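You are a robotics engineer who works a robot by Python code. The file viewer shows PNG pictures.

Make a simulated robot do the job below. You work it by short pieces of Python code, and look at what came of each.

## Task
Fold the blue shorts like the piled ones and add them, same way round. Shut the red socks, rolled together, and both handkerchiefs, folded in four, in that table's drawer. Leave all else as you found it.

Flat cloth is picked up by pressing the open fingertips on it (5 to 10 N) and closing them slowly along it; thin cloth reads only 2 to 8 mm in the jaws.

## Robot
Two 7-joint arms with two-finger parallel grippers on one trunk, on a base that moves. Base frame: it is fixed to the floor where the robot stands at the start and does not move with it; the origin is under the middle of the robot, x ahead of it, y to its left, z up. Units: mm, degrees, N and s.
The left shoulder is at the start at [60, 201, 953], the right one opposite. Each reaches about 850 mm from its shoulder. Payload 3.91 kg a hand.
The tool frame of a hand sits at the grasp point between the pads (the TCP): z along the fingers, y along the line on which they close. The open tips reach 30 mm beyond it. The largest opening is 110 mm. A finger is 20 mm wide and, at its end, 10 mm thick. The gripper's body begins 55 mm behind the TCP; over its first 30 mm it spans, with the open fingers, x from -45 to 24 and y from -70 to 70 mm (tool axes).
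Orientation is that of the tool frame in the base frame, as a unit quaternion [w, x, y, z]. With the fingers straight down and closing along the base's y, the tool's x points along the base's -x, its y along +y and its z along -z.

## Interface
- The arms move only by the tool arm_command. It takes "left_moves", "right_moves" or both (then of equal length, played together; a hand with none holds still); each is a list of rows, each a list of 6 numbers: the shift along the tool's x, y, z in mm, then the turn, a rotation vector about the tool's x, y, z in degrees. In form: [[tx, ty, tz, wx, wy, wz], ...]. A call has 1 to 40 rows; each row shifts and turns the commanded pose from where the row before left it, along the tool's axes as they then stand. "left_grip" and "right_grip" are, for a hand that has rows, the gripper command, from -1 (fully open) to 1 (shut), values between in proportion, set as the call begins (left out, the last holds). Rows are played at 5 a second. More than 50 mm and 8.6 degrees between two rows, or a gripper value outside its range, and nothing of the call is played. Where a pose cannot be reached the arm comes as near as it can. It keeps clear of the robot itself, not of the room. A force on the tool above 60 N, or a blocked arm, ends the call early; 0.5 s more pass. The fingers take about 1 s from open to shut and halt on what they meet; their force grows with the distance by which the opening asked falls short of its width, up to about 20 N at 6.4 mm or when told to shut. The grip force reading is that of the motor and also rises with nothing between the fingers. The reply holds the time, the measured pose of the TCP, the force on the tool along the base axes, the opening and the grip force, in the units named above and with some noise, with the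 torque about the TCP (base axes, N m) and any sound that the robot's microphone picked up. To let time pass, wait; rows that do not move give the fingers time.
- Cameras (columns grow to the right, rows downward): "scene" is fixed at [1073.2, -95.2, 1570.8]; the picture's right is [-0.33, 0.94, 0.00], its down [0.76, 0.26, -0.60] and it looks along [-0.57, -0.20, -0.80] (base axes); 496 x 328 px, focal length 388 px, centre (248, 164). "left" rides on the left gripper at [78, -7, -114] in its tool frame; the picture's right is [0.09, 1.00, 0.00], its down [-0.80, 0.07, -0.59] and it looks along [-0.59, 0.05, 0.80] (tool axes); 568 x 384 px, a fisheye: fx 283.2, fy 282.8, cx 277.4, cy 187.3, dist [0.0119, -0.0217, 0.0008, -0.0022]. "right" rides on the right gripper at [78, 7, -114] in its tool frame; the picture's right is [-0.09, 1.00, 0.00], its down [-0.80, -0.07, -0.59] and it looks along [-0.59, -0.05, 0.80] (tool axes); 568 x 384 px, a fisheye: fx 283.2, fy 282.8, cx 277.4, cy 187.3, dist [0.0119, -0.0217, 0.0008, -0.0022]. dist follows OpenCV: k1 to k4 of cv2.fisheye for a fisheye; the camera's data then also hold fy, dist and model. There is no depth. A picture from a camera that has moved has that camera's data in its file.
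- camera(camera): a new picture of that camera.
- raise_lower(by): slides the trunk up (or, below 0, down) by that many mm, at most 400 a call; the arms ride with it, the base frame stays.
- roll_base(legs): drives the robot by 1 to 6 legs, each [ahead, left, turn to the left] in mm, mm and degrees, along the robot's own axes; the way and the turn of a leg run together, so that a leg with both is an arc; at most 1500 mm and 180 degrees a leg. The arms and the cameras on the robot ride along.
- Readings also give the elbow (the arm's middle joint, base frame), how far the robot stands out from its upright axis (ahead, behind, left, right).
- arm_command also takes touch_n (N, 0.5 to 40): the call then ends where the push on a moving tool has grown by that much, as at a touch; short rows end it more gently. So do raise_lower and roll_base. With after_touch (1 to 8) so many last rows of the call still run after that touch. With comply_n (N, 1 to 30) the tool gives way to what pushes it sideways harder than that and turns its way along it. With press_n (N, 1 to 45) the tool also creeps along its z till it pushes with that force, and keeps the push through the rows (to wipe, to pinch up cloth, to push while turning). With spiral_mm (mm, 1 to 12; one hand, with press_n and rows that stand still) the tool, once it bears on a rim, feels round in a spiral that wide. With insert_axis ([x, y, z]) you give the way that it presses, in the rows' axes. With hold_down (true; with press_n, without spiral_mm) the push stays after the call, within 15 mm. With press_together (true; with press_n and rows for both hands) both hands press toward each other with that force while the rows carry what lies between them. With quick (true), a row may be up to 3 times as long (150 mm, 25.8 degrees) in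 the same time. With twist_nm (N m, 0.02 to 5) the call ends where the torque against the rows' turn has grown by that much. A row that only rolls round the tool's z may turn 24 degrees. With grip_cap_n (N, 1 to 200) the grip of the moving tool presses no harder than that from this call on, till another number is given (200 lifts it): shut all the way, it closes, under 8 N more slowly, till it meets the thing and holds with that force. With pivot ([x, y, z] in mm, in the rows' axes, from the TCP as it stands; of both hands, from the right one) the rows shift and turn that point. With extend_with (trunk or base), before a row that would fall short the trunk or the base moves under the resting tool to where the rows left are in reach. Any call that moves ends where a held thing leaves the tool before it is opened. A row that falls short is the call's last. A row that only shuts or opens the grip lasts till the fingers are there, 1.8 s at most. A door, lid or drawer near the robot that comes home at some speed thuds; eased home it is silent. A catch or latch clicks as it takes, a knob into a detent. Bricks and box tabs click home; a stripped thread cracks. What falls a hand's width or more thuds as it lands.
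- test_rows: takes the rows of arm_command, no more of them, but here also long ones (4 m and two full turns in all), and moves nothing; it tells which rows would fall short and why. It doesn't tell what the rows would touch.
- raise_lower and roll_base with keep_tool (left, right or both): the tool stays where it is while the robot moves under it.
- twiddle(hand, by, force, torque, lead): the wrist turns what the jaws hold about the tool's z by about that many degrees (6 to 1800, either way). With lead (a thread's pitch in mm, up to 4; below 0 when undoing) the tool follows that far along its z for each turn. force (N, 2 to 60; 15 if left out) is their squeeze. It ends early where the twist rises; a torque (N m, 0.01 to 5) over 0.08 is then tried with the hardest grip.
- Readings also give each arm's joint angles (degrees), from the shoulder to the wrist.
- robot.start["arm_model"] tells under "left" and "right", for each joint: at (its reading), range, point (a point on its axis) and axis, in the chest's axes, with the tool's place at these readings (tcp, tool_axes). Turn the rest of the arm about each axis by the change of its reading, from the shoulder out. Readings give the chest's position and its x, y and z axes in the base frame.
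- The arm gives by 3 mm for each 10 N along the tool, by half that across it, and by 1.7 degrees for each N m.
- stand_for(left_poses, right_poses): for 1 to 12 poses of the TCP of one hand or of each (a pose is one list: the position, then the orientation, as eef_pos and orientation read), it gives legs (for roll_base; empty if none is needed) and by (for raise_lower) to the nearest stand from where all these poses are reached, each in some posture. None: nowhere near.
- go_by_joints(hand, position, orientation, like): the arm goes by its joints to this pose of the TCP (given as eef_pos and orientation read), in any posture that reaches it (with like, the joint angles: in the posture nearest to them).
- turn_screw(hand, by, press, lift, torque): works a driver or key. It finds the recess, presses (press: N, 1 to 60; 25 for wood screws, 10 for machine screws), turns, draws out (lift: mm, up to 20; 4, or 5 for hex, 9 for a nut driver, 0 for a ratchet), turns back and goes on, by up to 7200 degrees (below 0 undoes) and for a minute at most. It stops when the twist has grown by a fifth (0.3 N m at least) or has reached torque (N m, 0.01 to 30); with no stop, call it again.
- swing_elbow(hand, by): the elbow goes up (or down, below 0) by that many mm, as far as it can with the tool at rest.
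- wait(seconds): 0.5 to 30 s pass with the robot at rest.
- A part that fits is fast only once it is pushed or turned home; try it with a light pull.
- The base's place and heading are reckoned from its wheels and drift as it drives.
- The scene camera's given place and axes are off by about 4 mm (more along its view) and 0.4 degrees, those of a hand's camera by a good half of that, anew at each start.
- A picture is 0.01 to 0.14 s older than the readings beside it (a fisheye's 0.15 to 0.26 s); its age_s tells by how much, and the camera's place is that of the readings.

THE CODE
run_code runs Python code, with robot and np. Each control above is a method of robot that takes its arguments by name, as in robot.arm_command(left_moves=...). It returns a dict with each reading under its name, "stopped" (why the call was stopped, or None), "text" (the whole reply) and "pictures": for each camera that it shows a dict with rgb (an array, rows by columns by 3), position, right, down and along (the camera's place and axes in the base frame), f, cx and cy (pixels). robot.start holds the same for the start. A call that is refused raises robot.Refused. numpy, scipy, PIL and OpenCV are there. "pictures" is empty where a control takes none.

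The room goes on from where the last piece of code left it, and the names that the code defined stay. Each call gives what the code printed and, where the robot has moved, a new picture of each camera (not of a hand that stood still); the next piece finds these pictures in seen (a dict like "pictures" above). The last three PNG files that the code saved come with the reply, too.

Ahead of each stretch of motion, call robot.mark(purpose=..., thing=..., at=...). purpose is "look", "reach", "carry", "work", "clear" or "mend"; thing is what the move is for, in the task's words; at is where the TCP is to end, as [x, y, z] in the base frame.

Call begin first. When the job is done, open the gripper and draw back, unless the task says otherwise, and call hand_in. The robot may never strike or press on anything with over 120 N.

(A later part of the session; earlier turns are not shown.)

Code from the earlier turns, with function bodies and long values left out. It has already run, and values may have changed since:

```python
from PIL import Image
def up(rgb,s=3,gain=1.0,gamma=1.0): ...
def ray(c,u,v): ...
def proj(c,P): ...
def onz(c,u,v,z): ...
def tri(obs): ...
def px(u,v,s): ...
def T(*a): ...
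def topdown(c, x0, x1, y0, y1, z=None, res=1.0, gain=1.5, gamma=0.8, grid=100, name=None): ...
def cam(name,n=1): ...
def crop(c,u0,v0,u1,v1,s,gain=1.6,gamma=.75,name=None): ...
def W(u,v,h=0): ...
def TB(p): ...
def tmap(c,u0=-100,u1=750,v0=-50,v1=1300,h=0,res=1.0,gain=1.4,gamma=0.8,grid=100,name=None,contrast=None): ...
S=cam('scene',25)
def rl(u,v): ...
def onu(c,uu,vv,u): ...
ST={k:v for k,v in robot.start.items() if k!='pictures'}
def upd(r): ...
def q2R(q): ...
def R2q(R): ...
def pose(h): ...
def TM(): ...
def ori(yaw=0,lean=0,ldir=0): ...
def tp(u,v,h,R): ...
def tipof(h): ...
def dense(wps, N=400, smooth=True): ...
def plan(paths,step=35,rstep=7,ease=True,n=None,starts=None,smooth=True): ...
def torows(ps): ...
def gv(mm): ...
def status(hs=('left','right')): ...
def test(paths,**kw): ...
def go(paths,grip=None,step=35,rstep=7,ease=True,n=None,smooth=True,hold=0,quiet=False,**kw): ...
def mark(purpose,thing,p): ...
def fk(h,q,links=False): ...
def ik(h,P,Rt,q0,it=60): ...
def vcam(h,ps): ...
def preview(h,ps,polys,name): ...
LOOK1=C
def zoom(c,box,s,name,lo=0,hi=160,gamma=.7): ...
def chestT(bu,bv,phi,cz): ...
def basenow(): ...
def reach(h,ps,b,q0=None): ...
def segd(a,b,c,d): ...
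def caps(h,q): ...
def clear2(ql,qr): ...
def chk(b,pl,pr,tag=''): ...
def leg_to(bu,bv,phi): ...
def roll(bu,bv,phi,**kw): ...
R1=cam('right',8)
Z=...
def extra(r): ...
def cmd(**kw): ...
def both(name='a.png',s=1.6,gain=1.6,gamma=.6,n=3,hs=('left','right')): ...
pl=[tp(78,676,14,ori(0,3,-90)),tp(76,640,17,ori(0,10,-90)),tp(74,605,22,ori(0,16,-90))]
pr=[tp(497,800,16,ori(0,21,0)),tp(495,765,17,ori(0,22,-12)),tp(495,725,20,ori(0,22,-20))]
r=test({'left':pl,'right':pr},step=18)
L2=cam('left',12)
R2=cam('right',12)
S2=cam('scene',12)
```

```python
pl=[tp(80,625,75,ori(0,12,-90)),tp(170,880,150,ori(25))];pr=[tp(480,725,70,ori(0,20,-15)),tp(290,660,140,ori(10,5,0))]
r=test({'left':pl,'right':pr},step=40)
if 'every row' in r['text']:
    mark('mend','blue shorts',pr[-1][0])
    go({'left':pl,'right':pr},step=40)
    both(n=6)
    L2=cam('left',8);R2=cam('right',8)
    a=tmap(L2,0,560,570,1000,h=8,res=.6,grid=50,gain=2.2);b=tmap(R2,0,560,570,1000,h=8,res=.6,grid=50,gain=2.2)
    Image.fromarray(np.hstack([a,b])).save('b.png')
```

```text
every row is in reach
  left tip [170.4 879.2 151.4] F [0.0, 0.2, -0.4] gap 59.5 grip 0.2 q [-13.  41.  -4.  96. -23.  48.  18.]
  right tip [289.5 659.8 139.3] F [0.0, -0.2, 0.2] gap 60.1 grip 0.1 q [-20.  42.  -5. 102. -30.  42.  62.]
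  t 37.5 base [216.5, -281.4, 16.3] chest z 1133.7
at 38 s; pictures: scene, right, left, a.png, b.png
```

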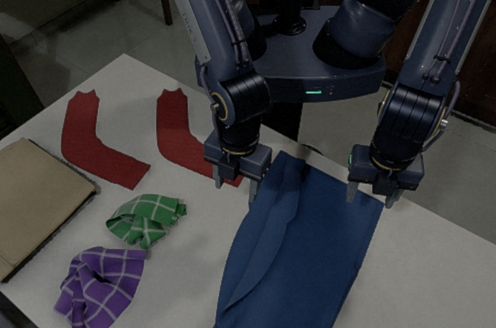

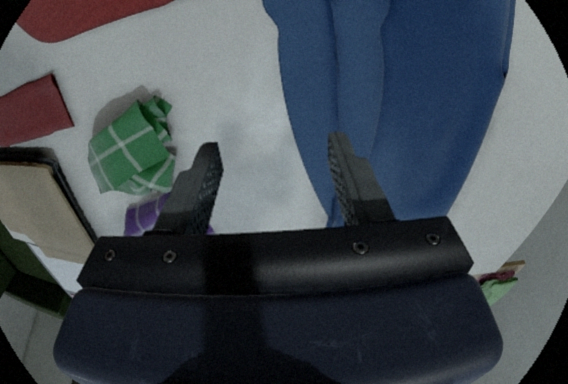

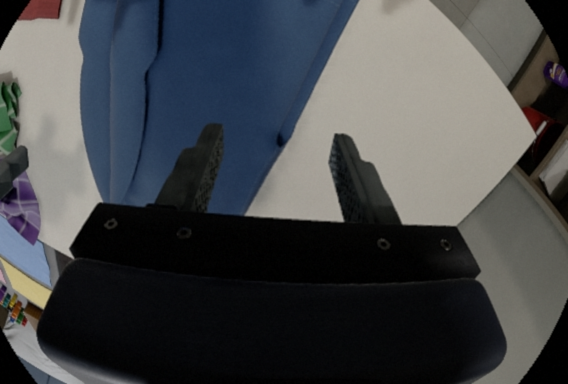

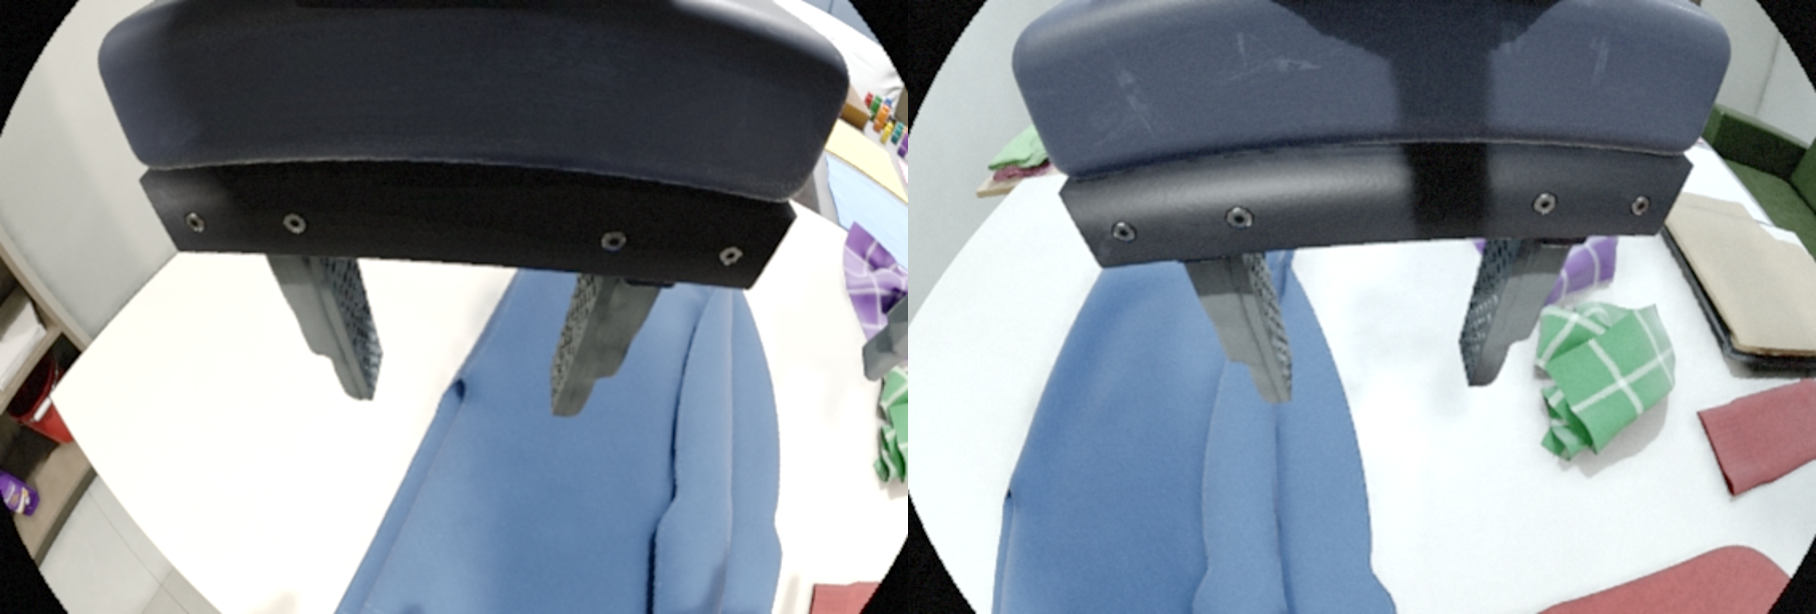

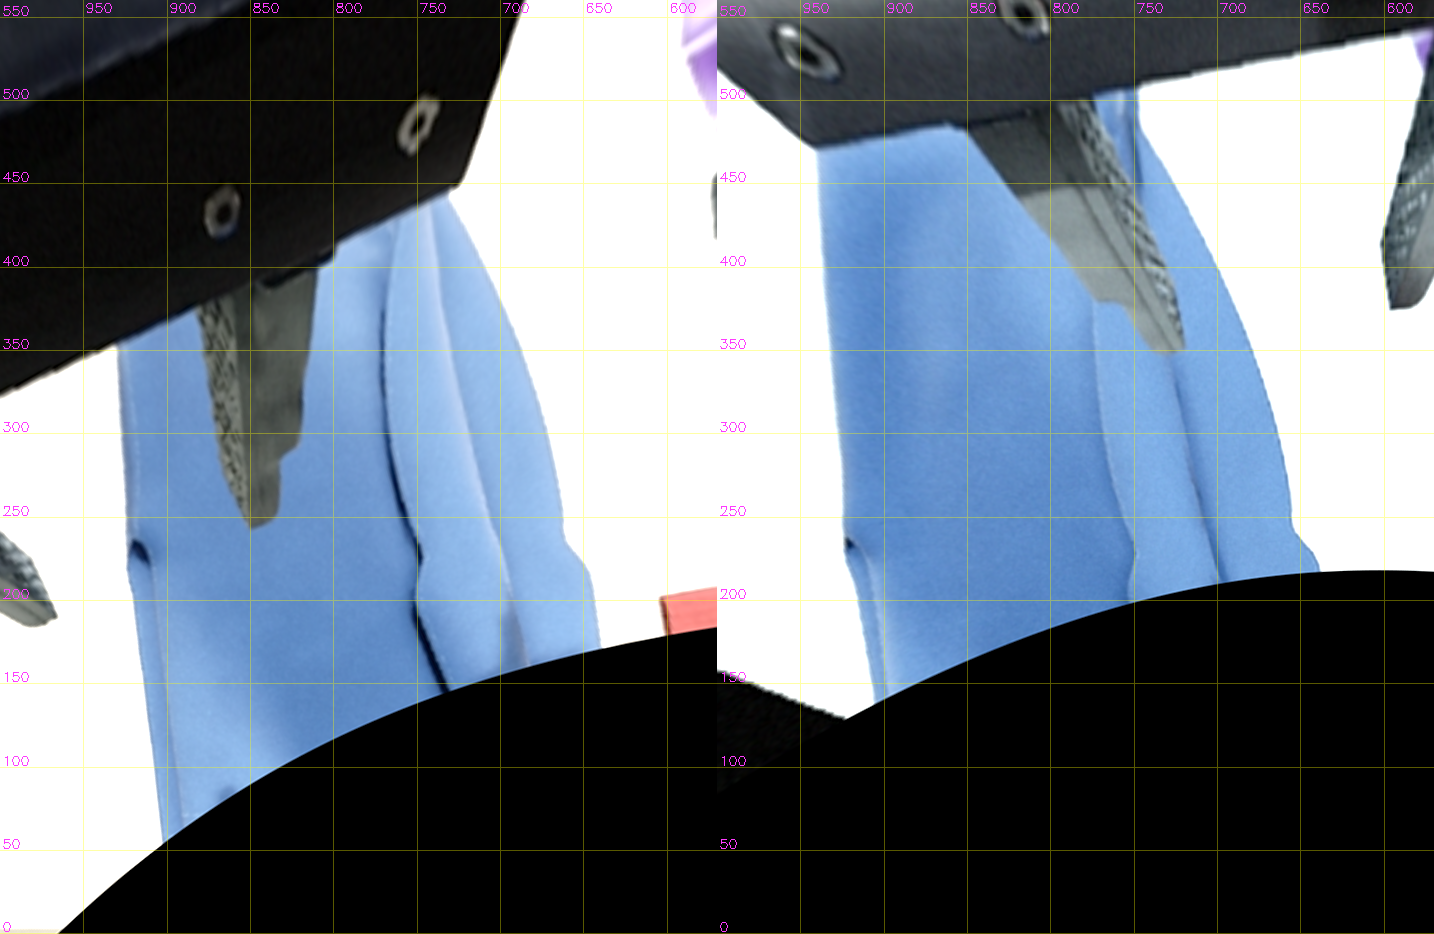

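```python
S2=cam('scene',15)
tmap(S2,-30,560,570,1000,h=8,res=.5,name='a.png',grid=50,gain=2.4,gamma=.8)
crop(S2,200,140,400,328,6,gain=2.5,gamma=.7,name='b.png')
print(ST['right_joint angles'],ST['left_joint angles'])
```

```text
[-19.7, 42.4, -5.1, 102.2, -30.4, 41.7, 61.6] [-12.6, 41.1, -4.4, 96.5, -23.1, 48.0, 17.9]
at 38 s; pictures: a.png, b.png
```

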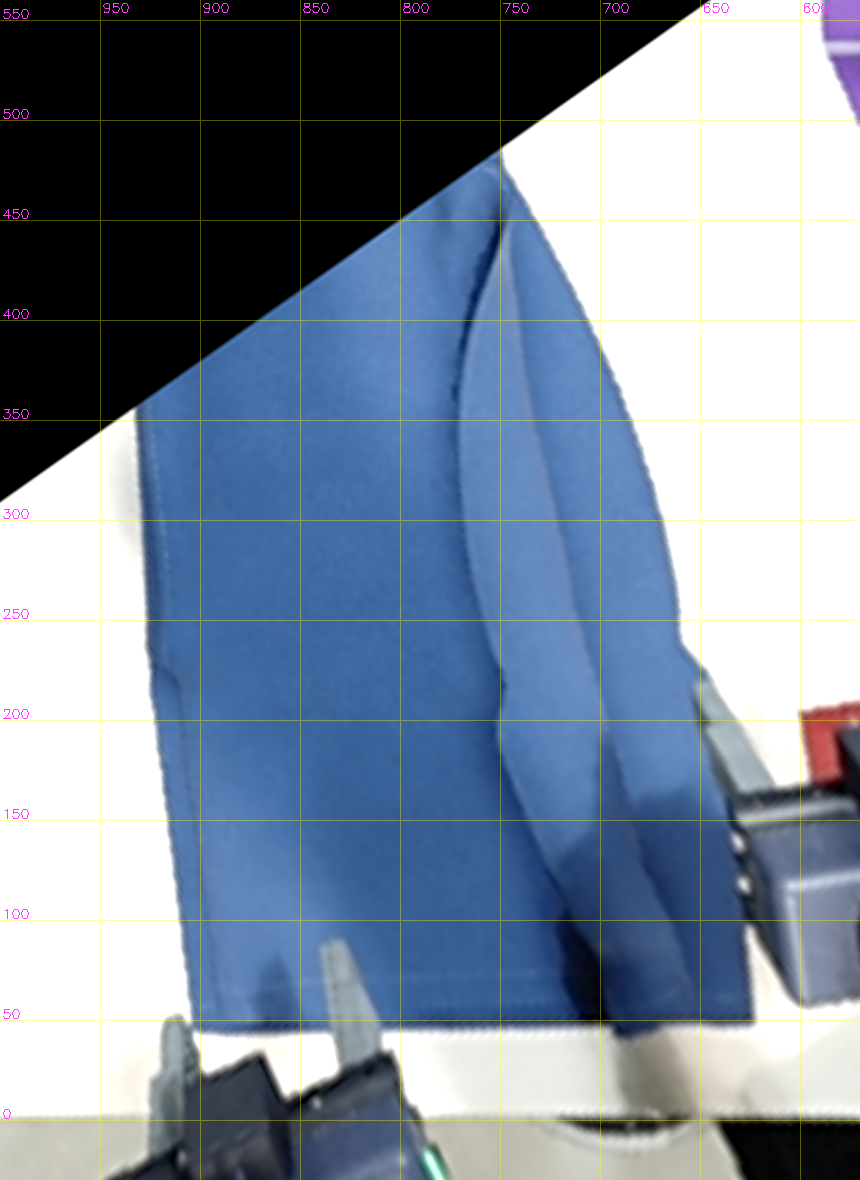

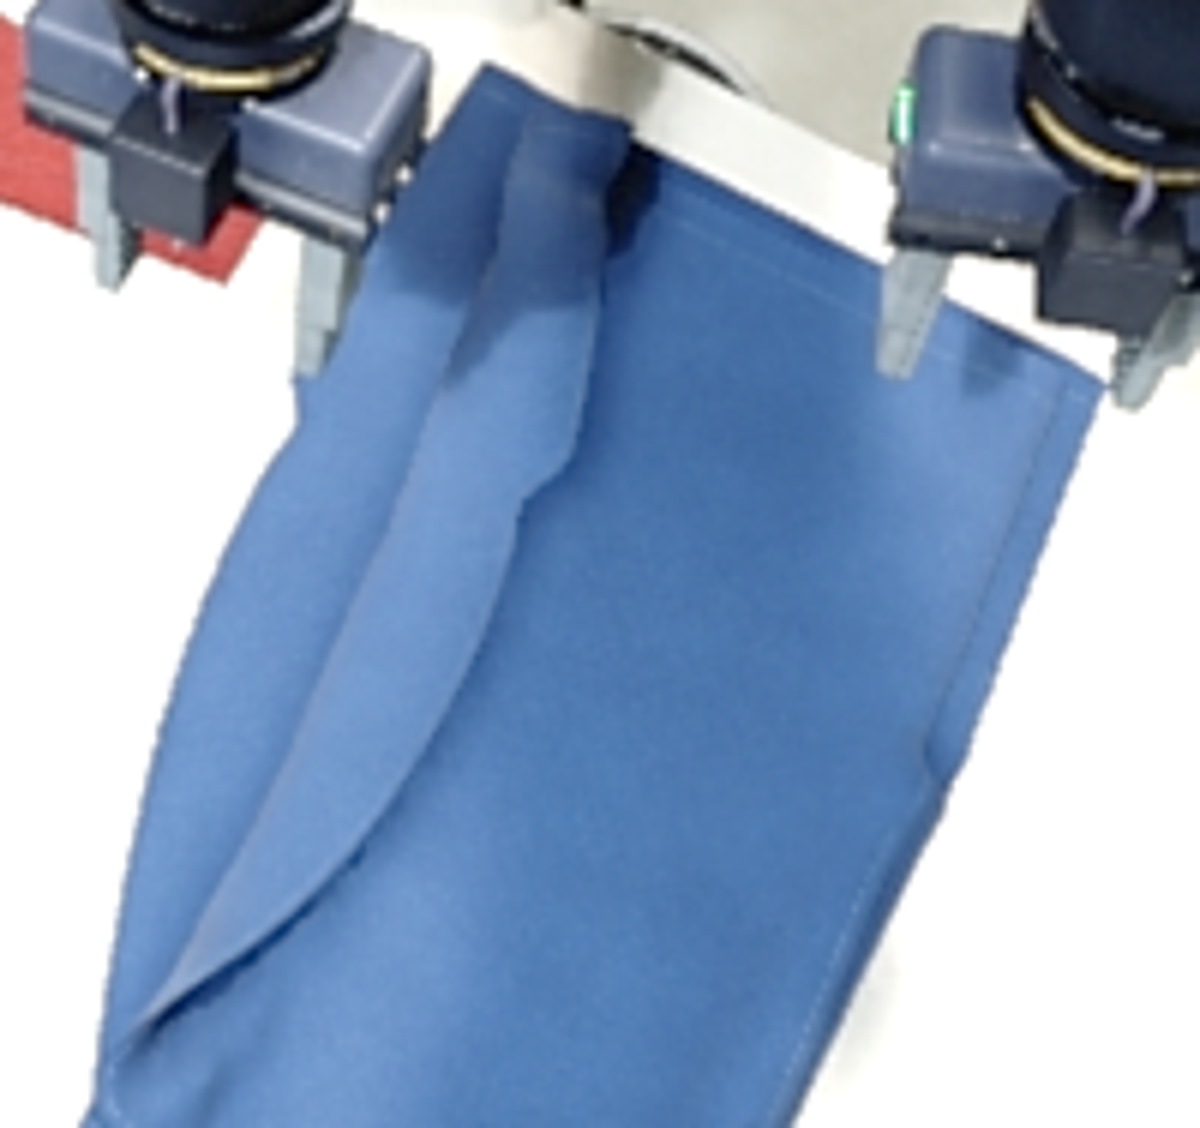

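```python
pl=[tp(230,960,140,ori(-50)),tp(250,985,120,ori(-90))];pr=[tp(235,790,70,ori(75)),tp(225,800,6,ori(92))]
r=test({'left':pl,'right':pr},step=40,rstep=8)
if 'every row' in r['text']:
    mark('mend','blue shorts',pr[-1][0])
    go({'left':pl,'right':pr},grip={'right':110},step=40,rstep=8)
    both(n=4)
```

```text
every row is in reach
  left tip [248.8 985.1 120.6] F [-0.2, 0.3, 0.0] gap 59.5 grip 0.1 q [  9.  59.  20.  64. -42.  66. -99.]
  right tip [225.4 801.3   5.6] F [-0.1, -0.1, 0.0] gap 109.7 grip 0.1 q [-16.  74.  14.  78. -46.  47.  -1.]
  t 41.2 base [216.5, -281.4, 16.3] chest z 1132.6
at 41 s; pictures: scene, right, left, a.png
```

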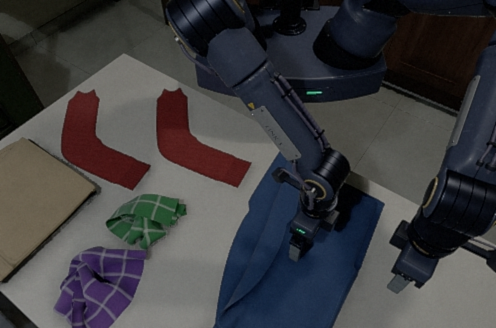

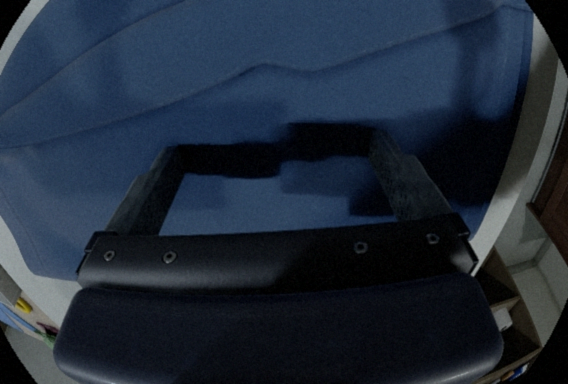

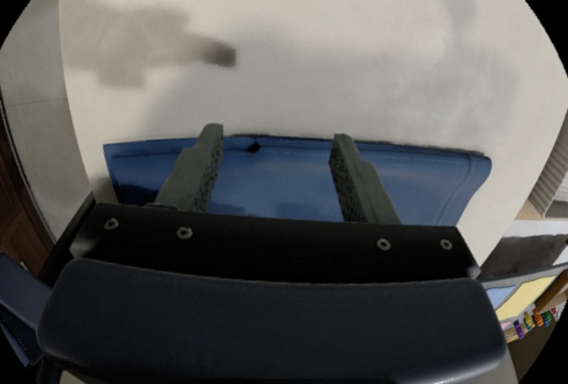

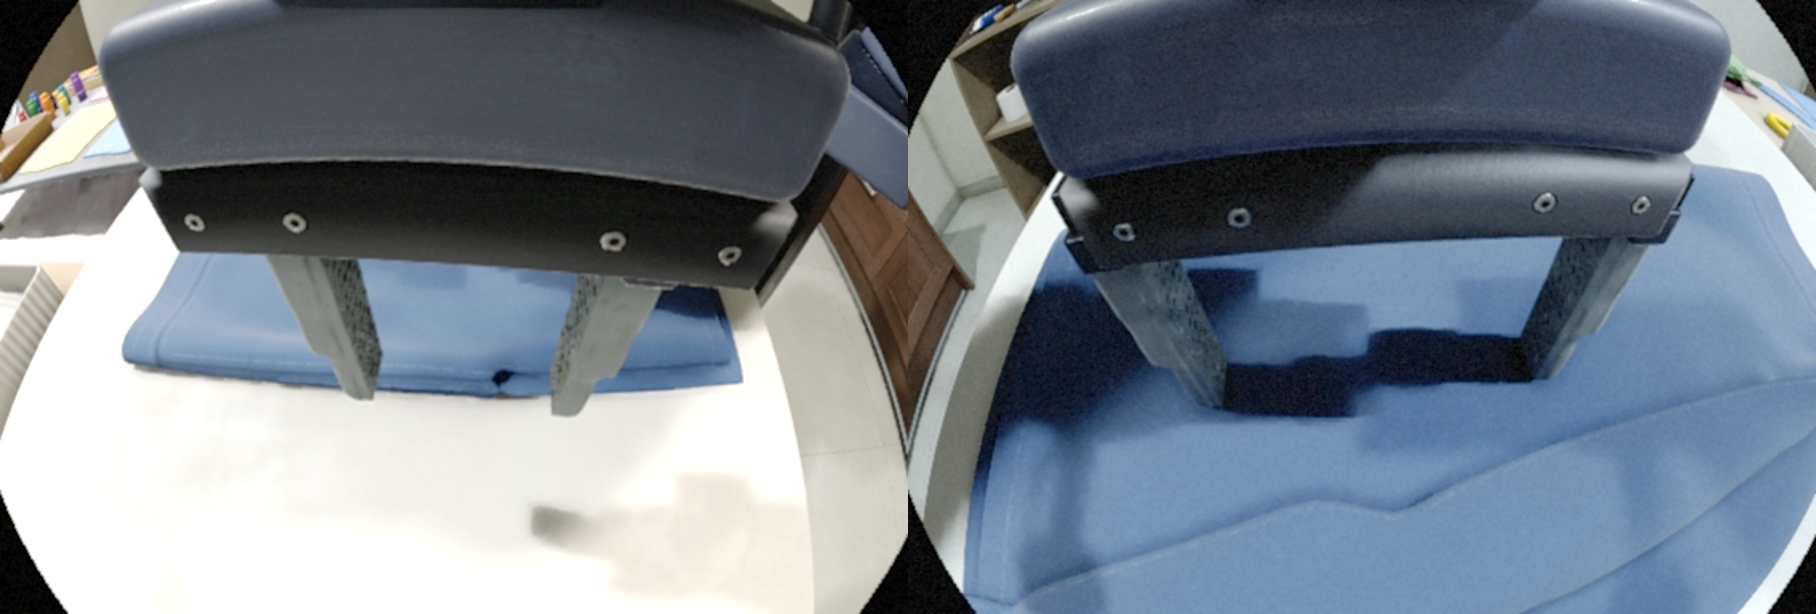

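```python
pr=[tp(228,700,5,ori(92))]
mark('mend','blue shorts',W(228,630,40))
go({'right':pr},step=14)
both(n=4)
```

```text
right tip [228.2 699.2   5.1] F [0.1, 0.1, 0.2] gap 109.7 grip 0.1 q [-11.  64.   9.  99. -53.  35.   4.]
  t 43.2 base [216.5, -281.4, 16.3] chest z 1132.8
at 44 s; pictures: scene, right, a.png
```

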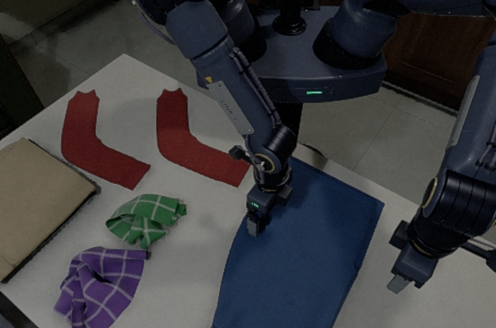

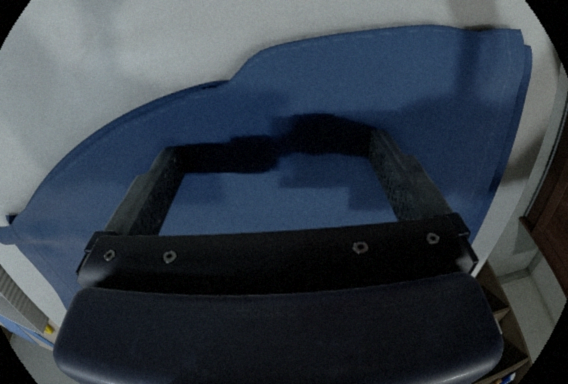

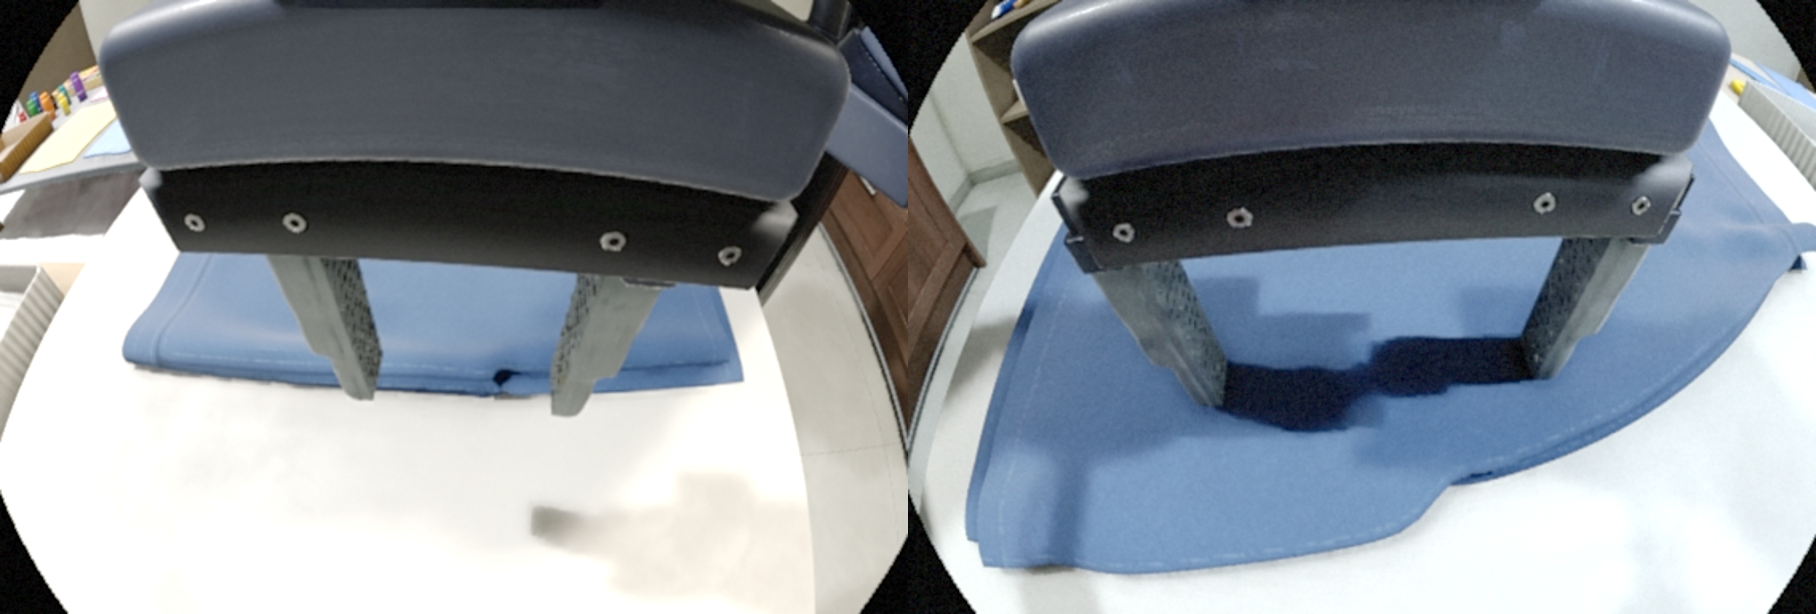

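```python
L2=cam('left',6);R2=cam('right',6)
a=tmap(L2,0,580,580,1000,h=6,res=.6,grid=50,gain=2);b=tmap(R2,0,580,580,1000,h=4,res=.6,grid=50,gain=2)
Image.fromarray(np.hstack([a,b])).save('a.png')
def rp(u,v,s,x0=0,y0=0): 
    a,b=px(u,v,s);return (567-(a+x0),383-(b+y0))
def TT(*o):
    p,e=tri(list(o));print(TB(p).round(1),e)
# pile points
TT((LOOK1,*rp(555,540,13,235,225)),(S,*[a+b for a,b in zip(px(668,468,7),(0,120))]))
TT((LOOK1,*rp(620,110,7,180,150)),(R1,*rp(1323,681,2.5)))
TT((LOOK1,*rp(1060,92,7,180,150)),(R1,*rp(1416,680,2.5)))
TT((R1,*rp(1257,834,2.5)),(S,*[a+b for a,b in zip(px(92,1030,7),(0,120))]))
```

```text
[404.1 343.9  31.8] [1.4, 1.4]
[671.7 166.7  27.6] [1.8, 1.8]
[590.7  76.7  29.6] [1.7, 1.7]
[632.  325.5  -9. ] [0.5, 0.5]
at 44 s; pictures: a.png
```

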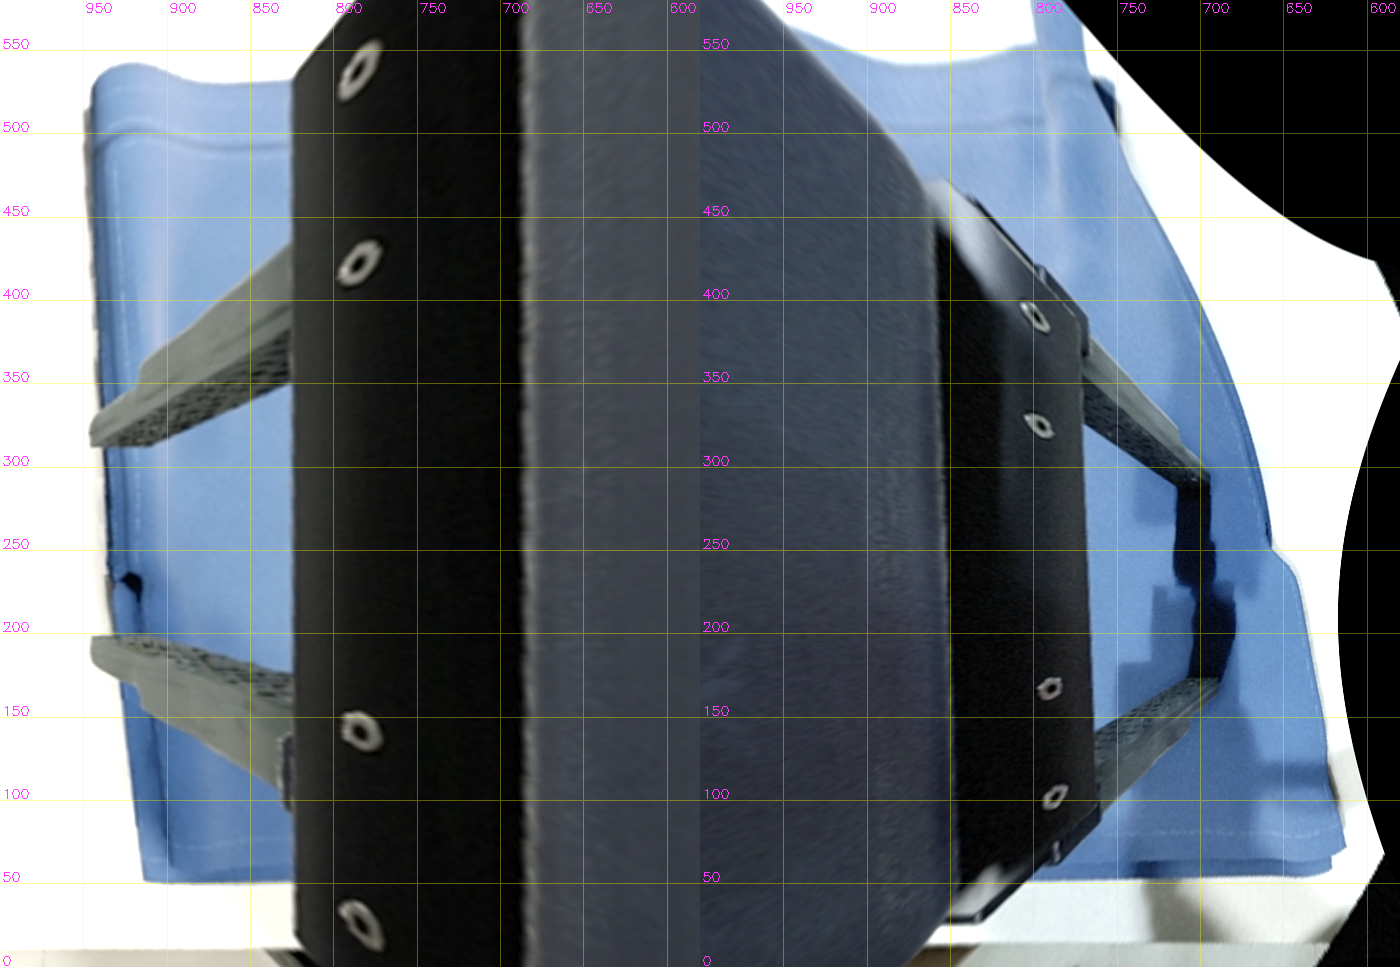

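```python
zoom(R2,(470,90,568,220),8,'a.png',hi=150)
cz=1133
for b in [(-160,365,0,cz),(-140,365,0,cz)]:
    chk(b,tp(645,308,270,ori(-90,52)),tp(648,101,270,ori(90,52)),'far')
    chk(b,tp(540,308,165,ori(-90,52)),tp(540,101,165,ori(90,52)),'mid')
    chk(b,tp(432,308,50,ori(-90,52)),tp(435,101,50,ori(90,52)),'near')
    chk(b,tp(390,308,90,ori(-90,52)),tp(390,101,90,ori(90,52)),'back')
print(TB(tri([(LOOK1,*rp(690,178,5,130,130)),(R1,*rp(1323,681,2.5))])[0]))
```

```text
far L [-26.  76.  -2.  33. -55.  39. -39.] 0.1 R [  6.  54.   6.  57. -41.  20. -72.] 0.2 clear 107
mid L [-42.  72. -27.  72. -79.  18.  15.] 0.0 R [-13.  53. -33.  90. -37. -16. -54.] 0.2 clear 104
near L [ -50.   81.  -27.   91. -125.   28.   75.] 0.1 R [-13.  66. -38. 107. -17. -44. -69.] 0.1 clear 60
back L [ -57.   75.  -28.  101. -124.   28.   77.] 0.1 R [-16.  58. -40. 119. -19. -48. -71.] 0.0 clear 58
far L [-28.  71.  -4.  43. -58.  36. -32.] 0.2 R [  5.  50.   3.  63. -43.  16. -68.] 0.2 clear 107
mid L [-46.  71. -30.  77. -84.  16.  23.] 0.1 R [-16.  53. -37.  94. -35. -20. -54.] 0.0 clear 103
near L [ -51.   81.  -26.   94. -126.   30.   77.] 0.1 R [-12.  65. -38. 111. -17. -48. -71.] 0.0 clear 58
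back L [ -59.   74.  -27.  104. -124.   30.   79.] 0.1 R [-16.  57. -40. 123. -18. -51. -73.] 0.0 clear 56
[671.53661886 168.12465475  28.3       ]
at 44 s; pictures: a.png
```

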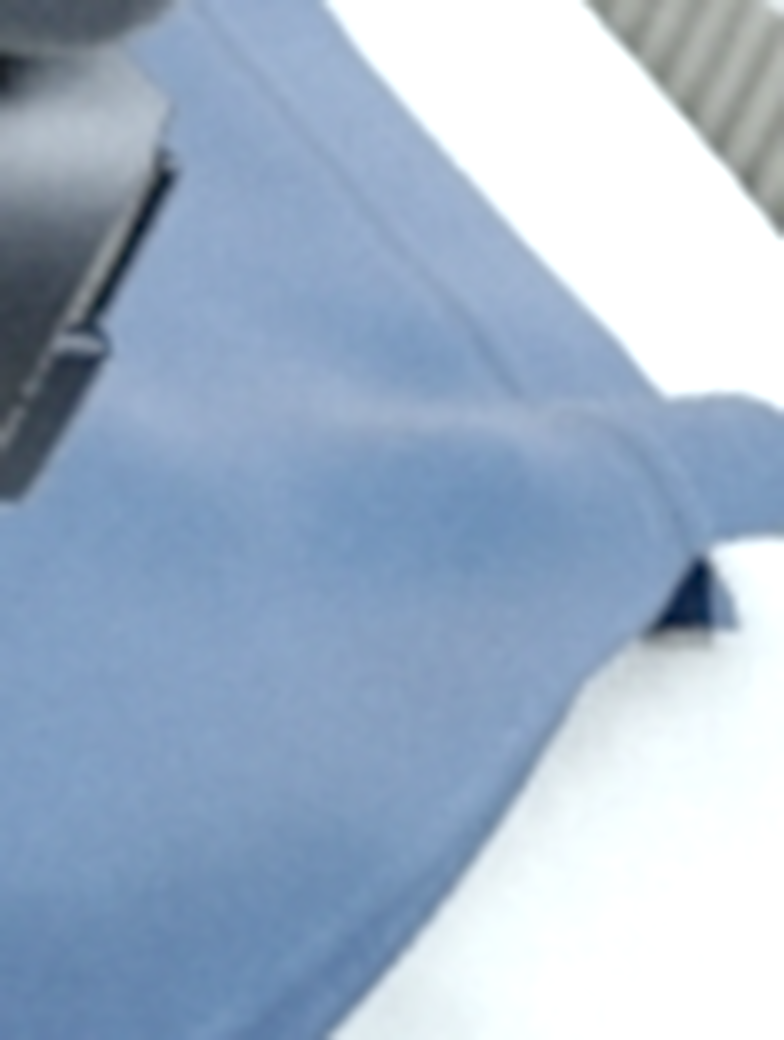

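```python
pl=[tp(258,905,40,ori(-89)),tp(259,894,9,ori(-89))];pr=[tp(246,694,18,ori(91)),tp(263,689,9,ori(91))]
r=test({'left':pl,'right':pr},step=35)
if 'every row' in r['text']:
    mark('reach','blue shorts',pl[-1][0])
    go({'left':pl,'right':pr},grip={'left':64,'right':64},step=35)
    cmd(left_moves=[Z]*7,right_moves=[Z]*7,press_n=8);status()
    both()
```

```text
every row is in reach
  left tip [258.7 894.4   8.1] F [0.0, -0.1, 0.2] gap 63.7 grip 0.1 q [  3.  70.  16.  72. -49.  51. -83.]
  right tip [262.7 689.    8.7] F [0.2, 0.1, 0.2] gap 64.5 grip 0.1 q [ -6.  63.   9.  96. -51.  37.  -2.]
  t 45.3 base [216.5, -281.4, 16.3] chest z 1133.9
  left tip [2.590e+02 8.945e+02 5.000e-01] F [-2.1, 0.7, 8.9] gap 63.7 grip 0.1 q [  3.  71.  16.  71. -49.  50. -83.]
  right tip [2.632e+02 6.896e+02 5.000e-01] F [0.3, -1.0, 8.2] gap 64.5 grip 0.0 q [ -6.  65.   9.  95. -52.  36.  -2.]
  t 46.8 base [216.5, -281.4, 16.3] chest z 1134.0
at 47 s; pictures: scene, right, left, a.png
```

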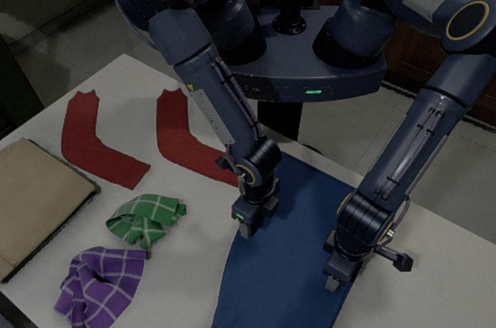

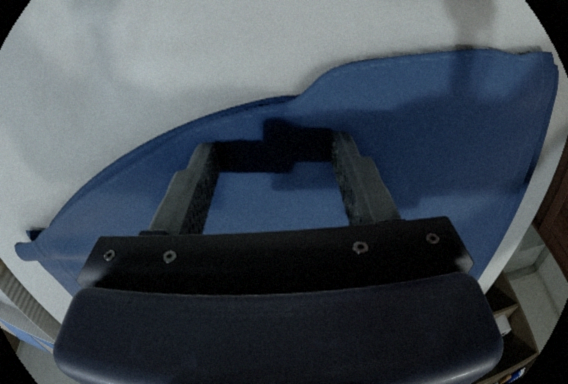

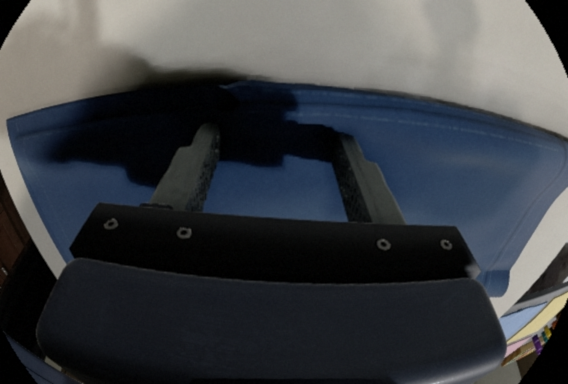

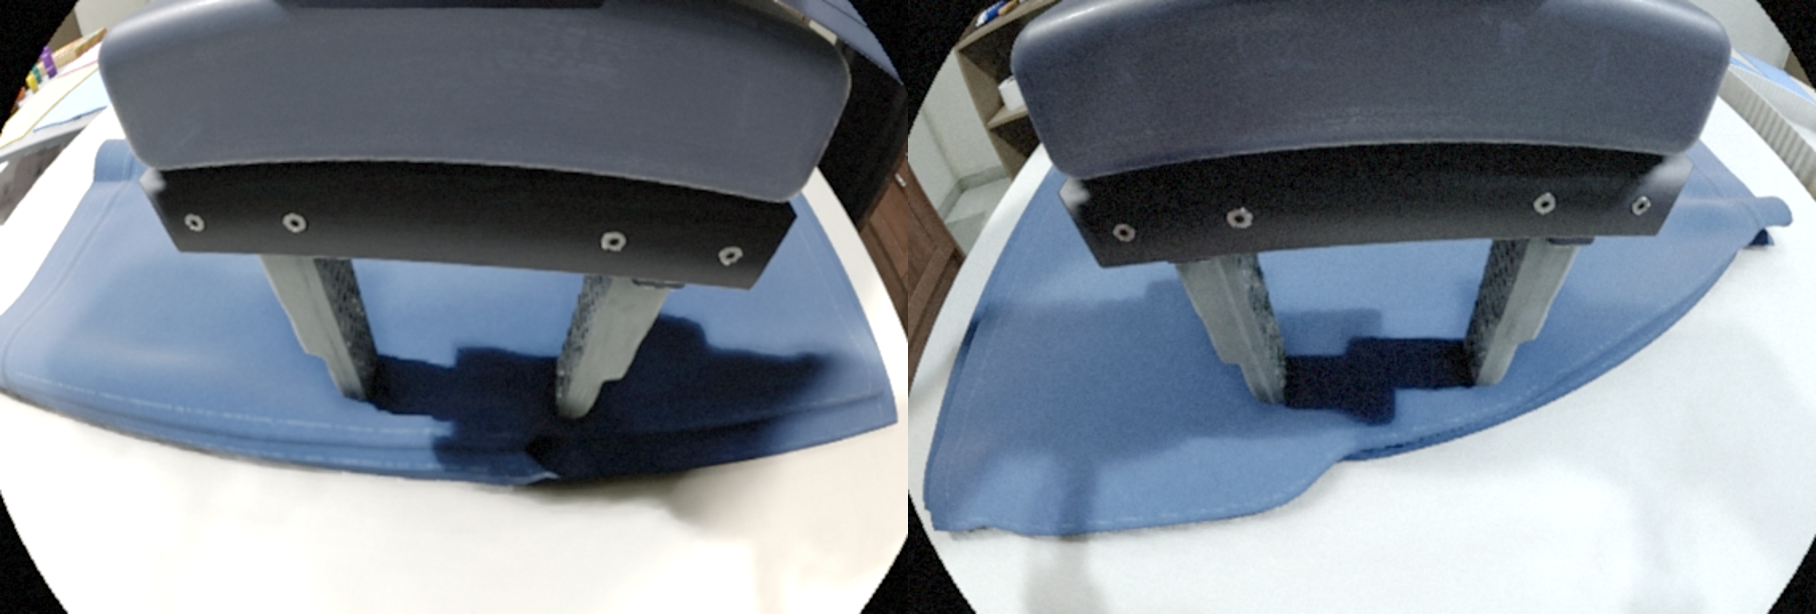

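```python
mark('work','blue shorts',pose('right')[0])
cmd(left_moves=[Z],right_moves=[Z],press_n=7,left_grip=1,right_grip=1,grip_cap_n=7.8);status()
both()
```

```text
left tip [2.595e+02 8.946e+02 8.000e-01] F [-0.7, -1.4, 6.3] gap 15.1 grip 6.7 q [  3.  72.  16.  71. -49.  51. -84.]
  right tip [2.629e+02 6.900e+02 6.000e-01] F [-1.7, 0.1, 9.4] gap 15.6 grip 6.6 q [ -6.  64.   8.  95. -52.  36.  -2.]
  t 51.1 base [216.5, -281.4, 16.3] chest z 1134.0
at 51 s; pictures: scene, right, left, a.png
```

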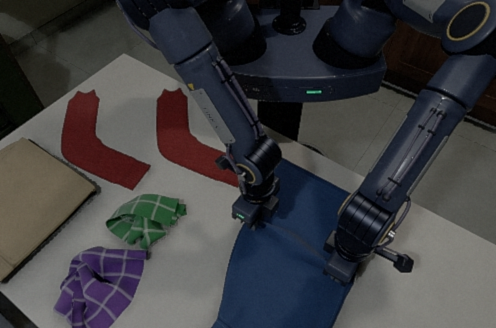

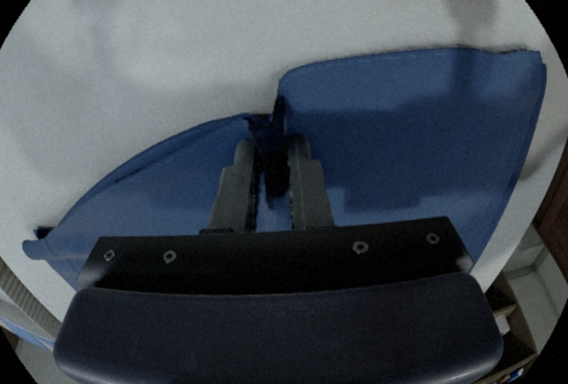

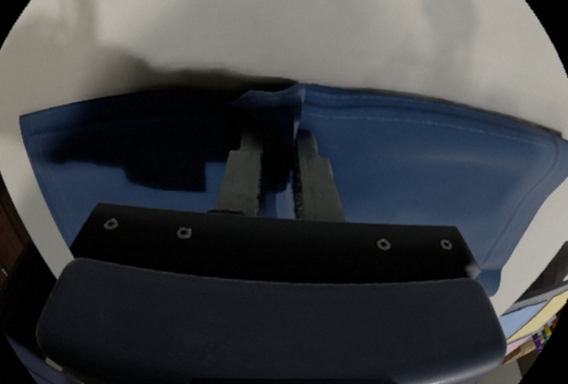

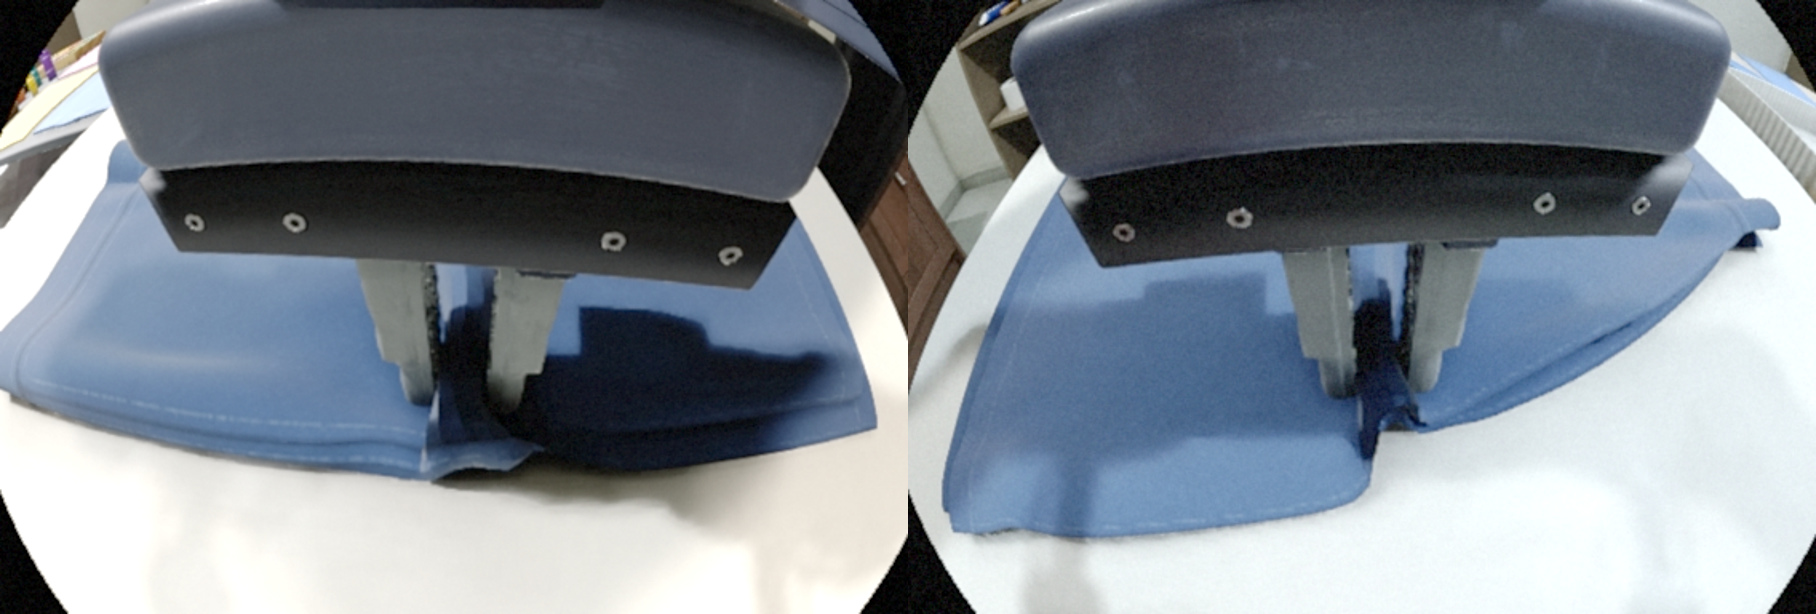

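```python
cmd(left_moves=[Z],right_moves=[Z],left_grip=1,right_grip=1,grip_cap_n=200);status()
pl=[tp(259.5,894.6,150,ori(-89,10))];pr=[tp(263,690,150,ori(91,10))]
mark('carry','blue shorts',pl[-1][0])
go({'left':pl,'right':pr},step=22)
both()
```

```text
left tip [260.2 894.3   0.9] F [0.6, -1.2, 5.9] gap 7.8 grip 16.4 q [  3.  71.  16.  71. -49.  50. -84.]
  right tip [263.1 691.2   0.8] F [-0.5, 1.8, 6.8] gap 8.3 grip 14.9 q [ -6.  64.   9.  96. -52.  35.  -2.]
  t 51.6 base [216.5, -281.4, 16.3] chest z 1133.9
  left tip [258.2 893.8 146.7] F [-0.1, -1.1, -1.3] gap 7.3 grip 14.8 q [  4.  50.  22.  85. -45.  50. -83.]
  right tip [263.9 689.4 147.1] F [0.5, 1.6, -0.8] gap 7.8 grip 13.8 q [-16.  44.  10. 103. -48.  48.   1.]
  t 53.7 base [216.5, -281.4, 16.3] chest z 1133.9
  off by left [-1.5 -0.5 -3.2]
  off by right [ 1.  -0.8 -2.8]
at 54 s; pictures: scene, right, left, a.png
```

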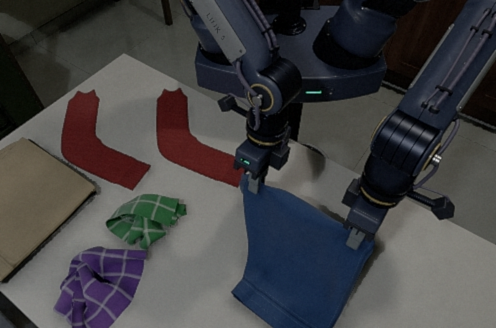

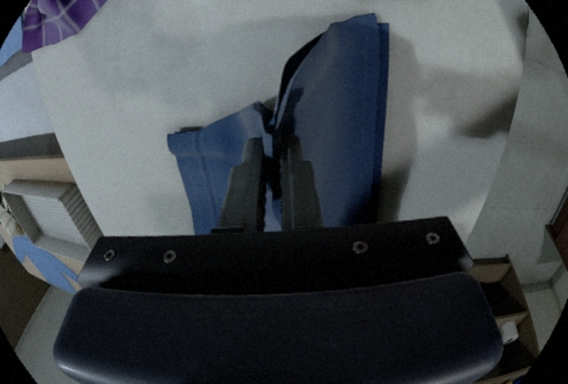

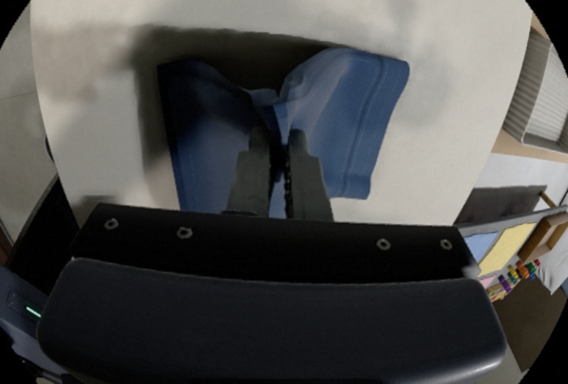

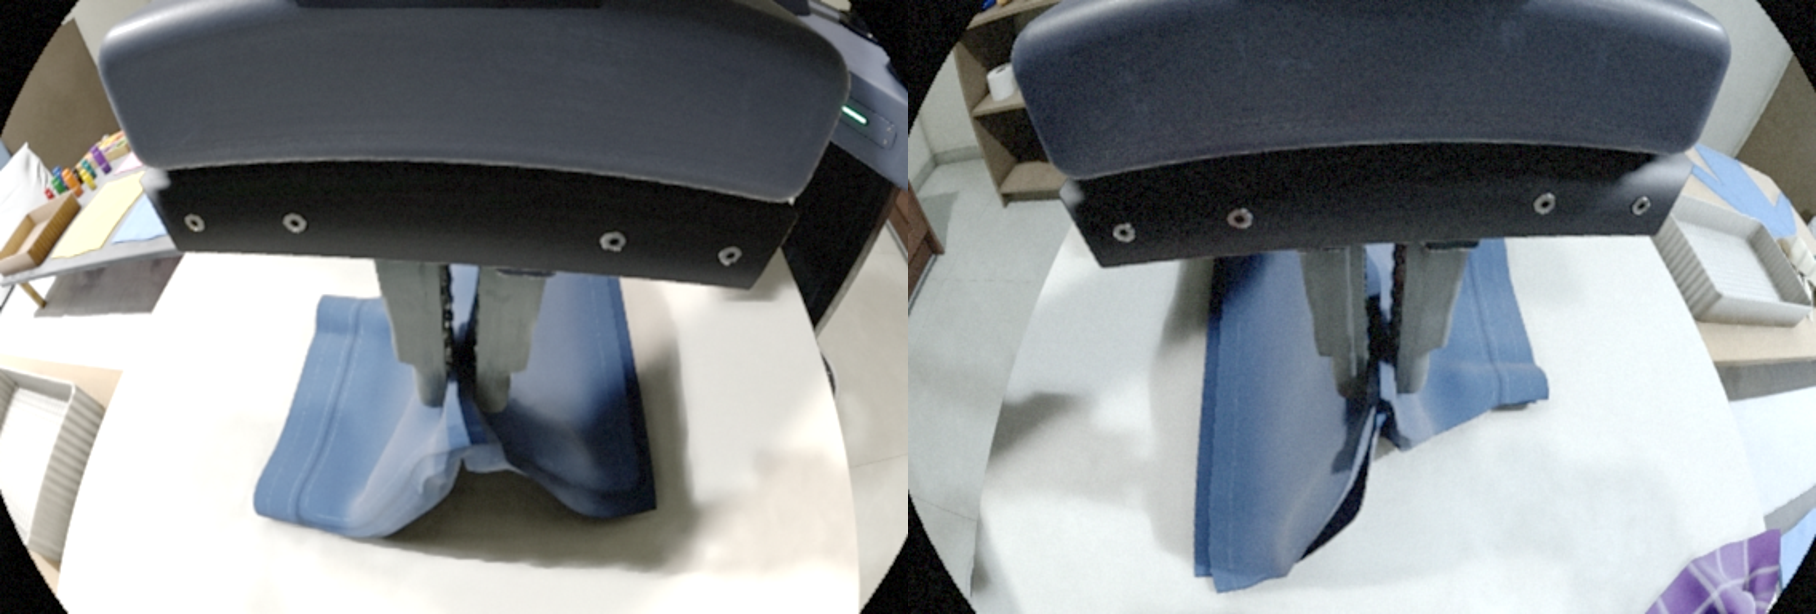

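```python
L2=cam('left',12);R2=cam('right',12)
zoom(L2,(150,170,430,360),5,'a.png',hi=90,gamma=.6)
zoom(R2,(160,170,420,384),5,'b.png',hi=110,gamma=.6)
crop(cam('scene',8),200,140,400,328,6,gain=2.5,gamma=.7,name='c.png')
```

```text
at 54 s; pictures: a.png, b.png, c.png
```

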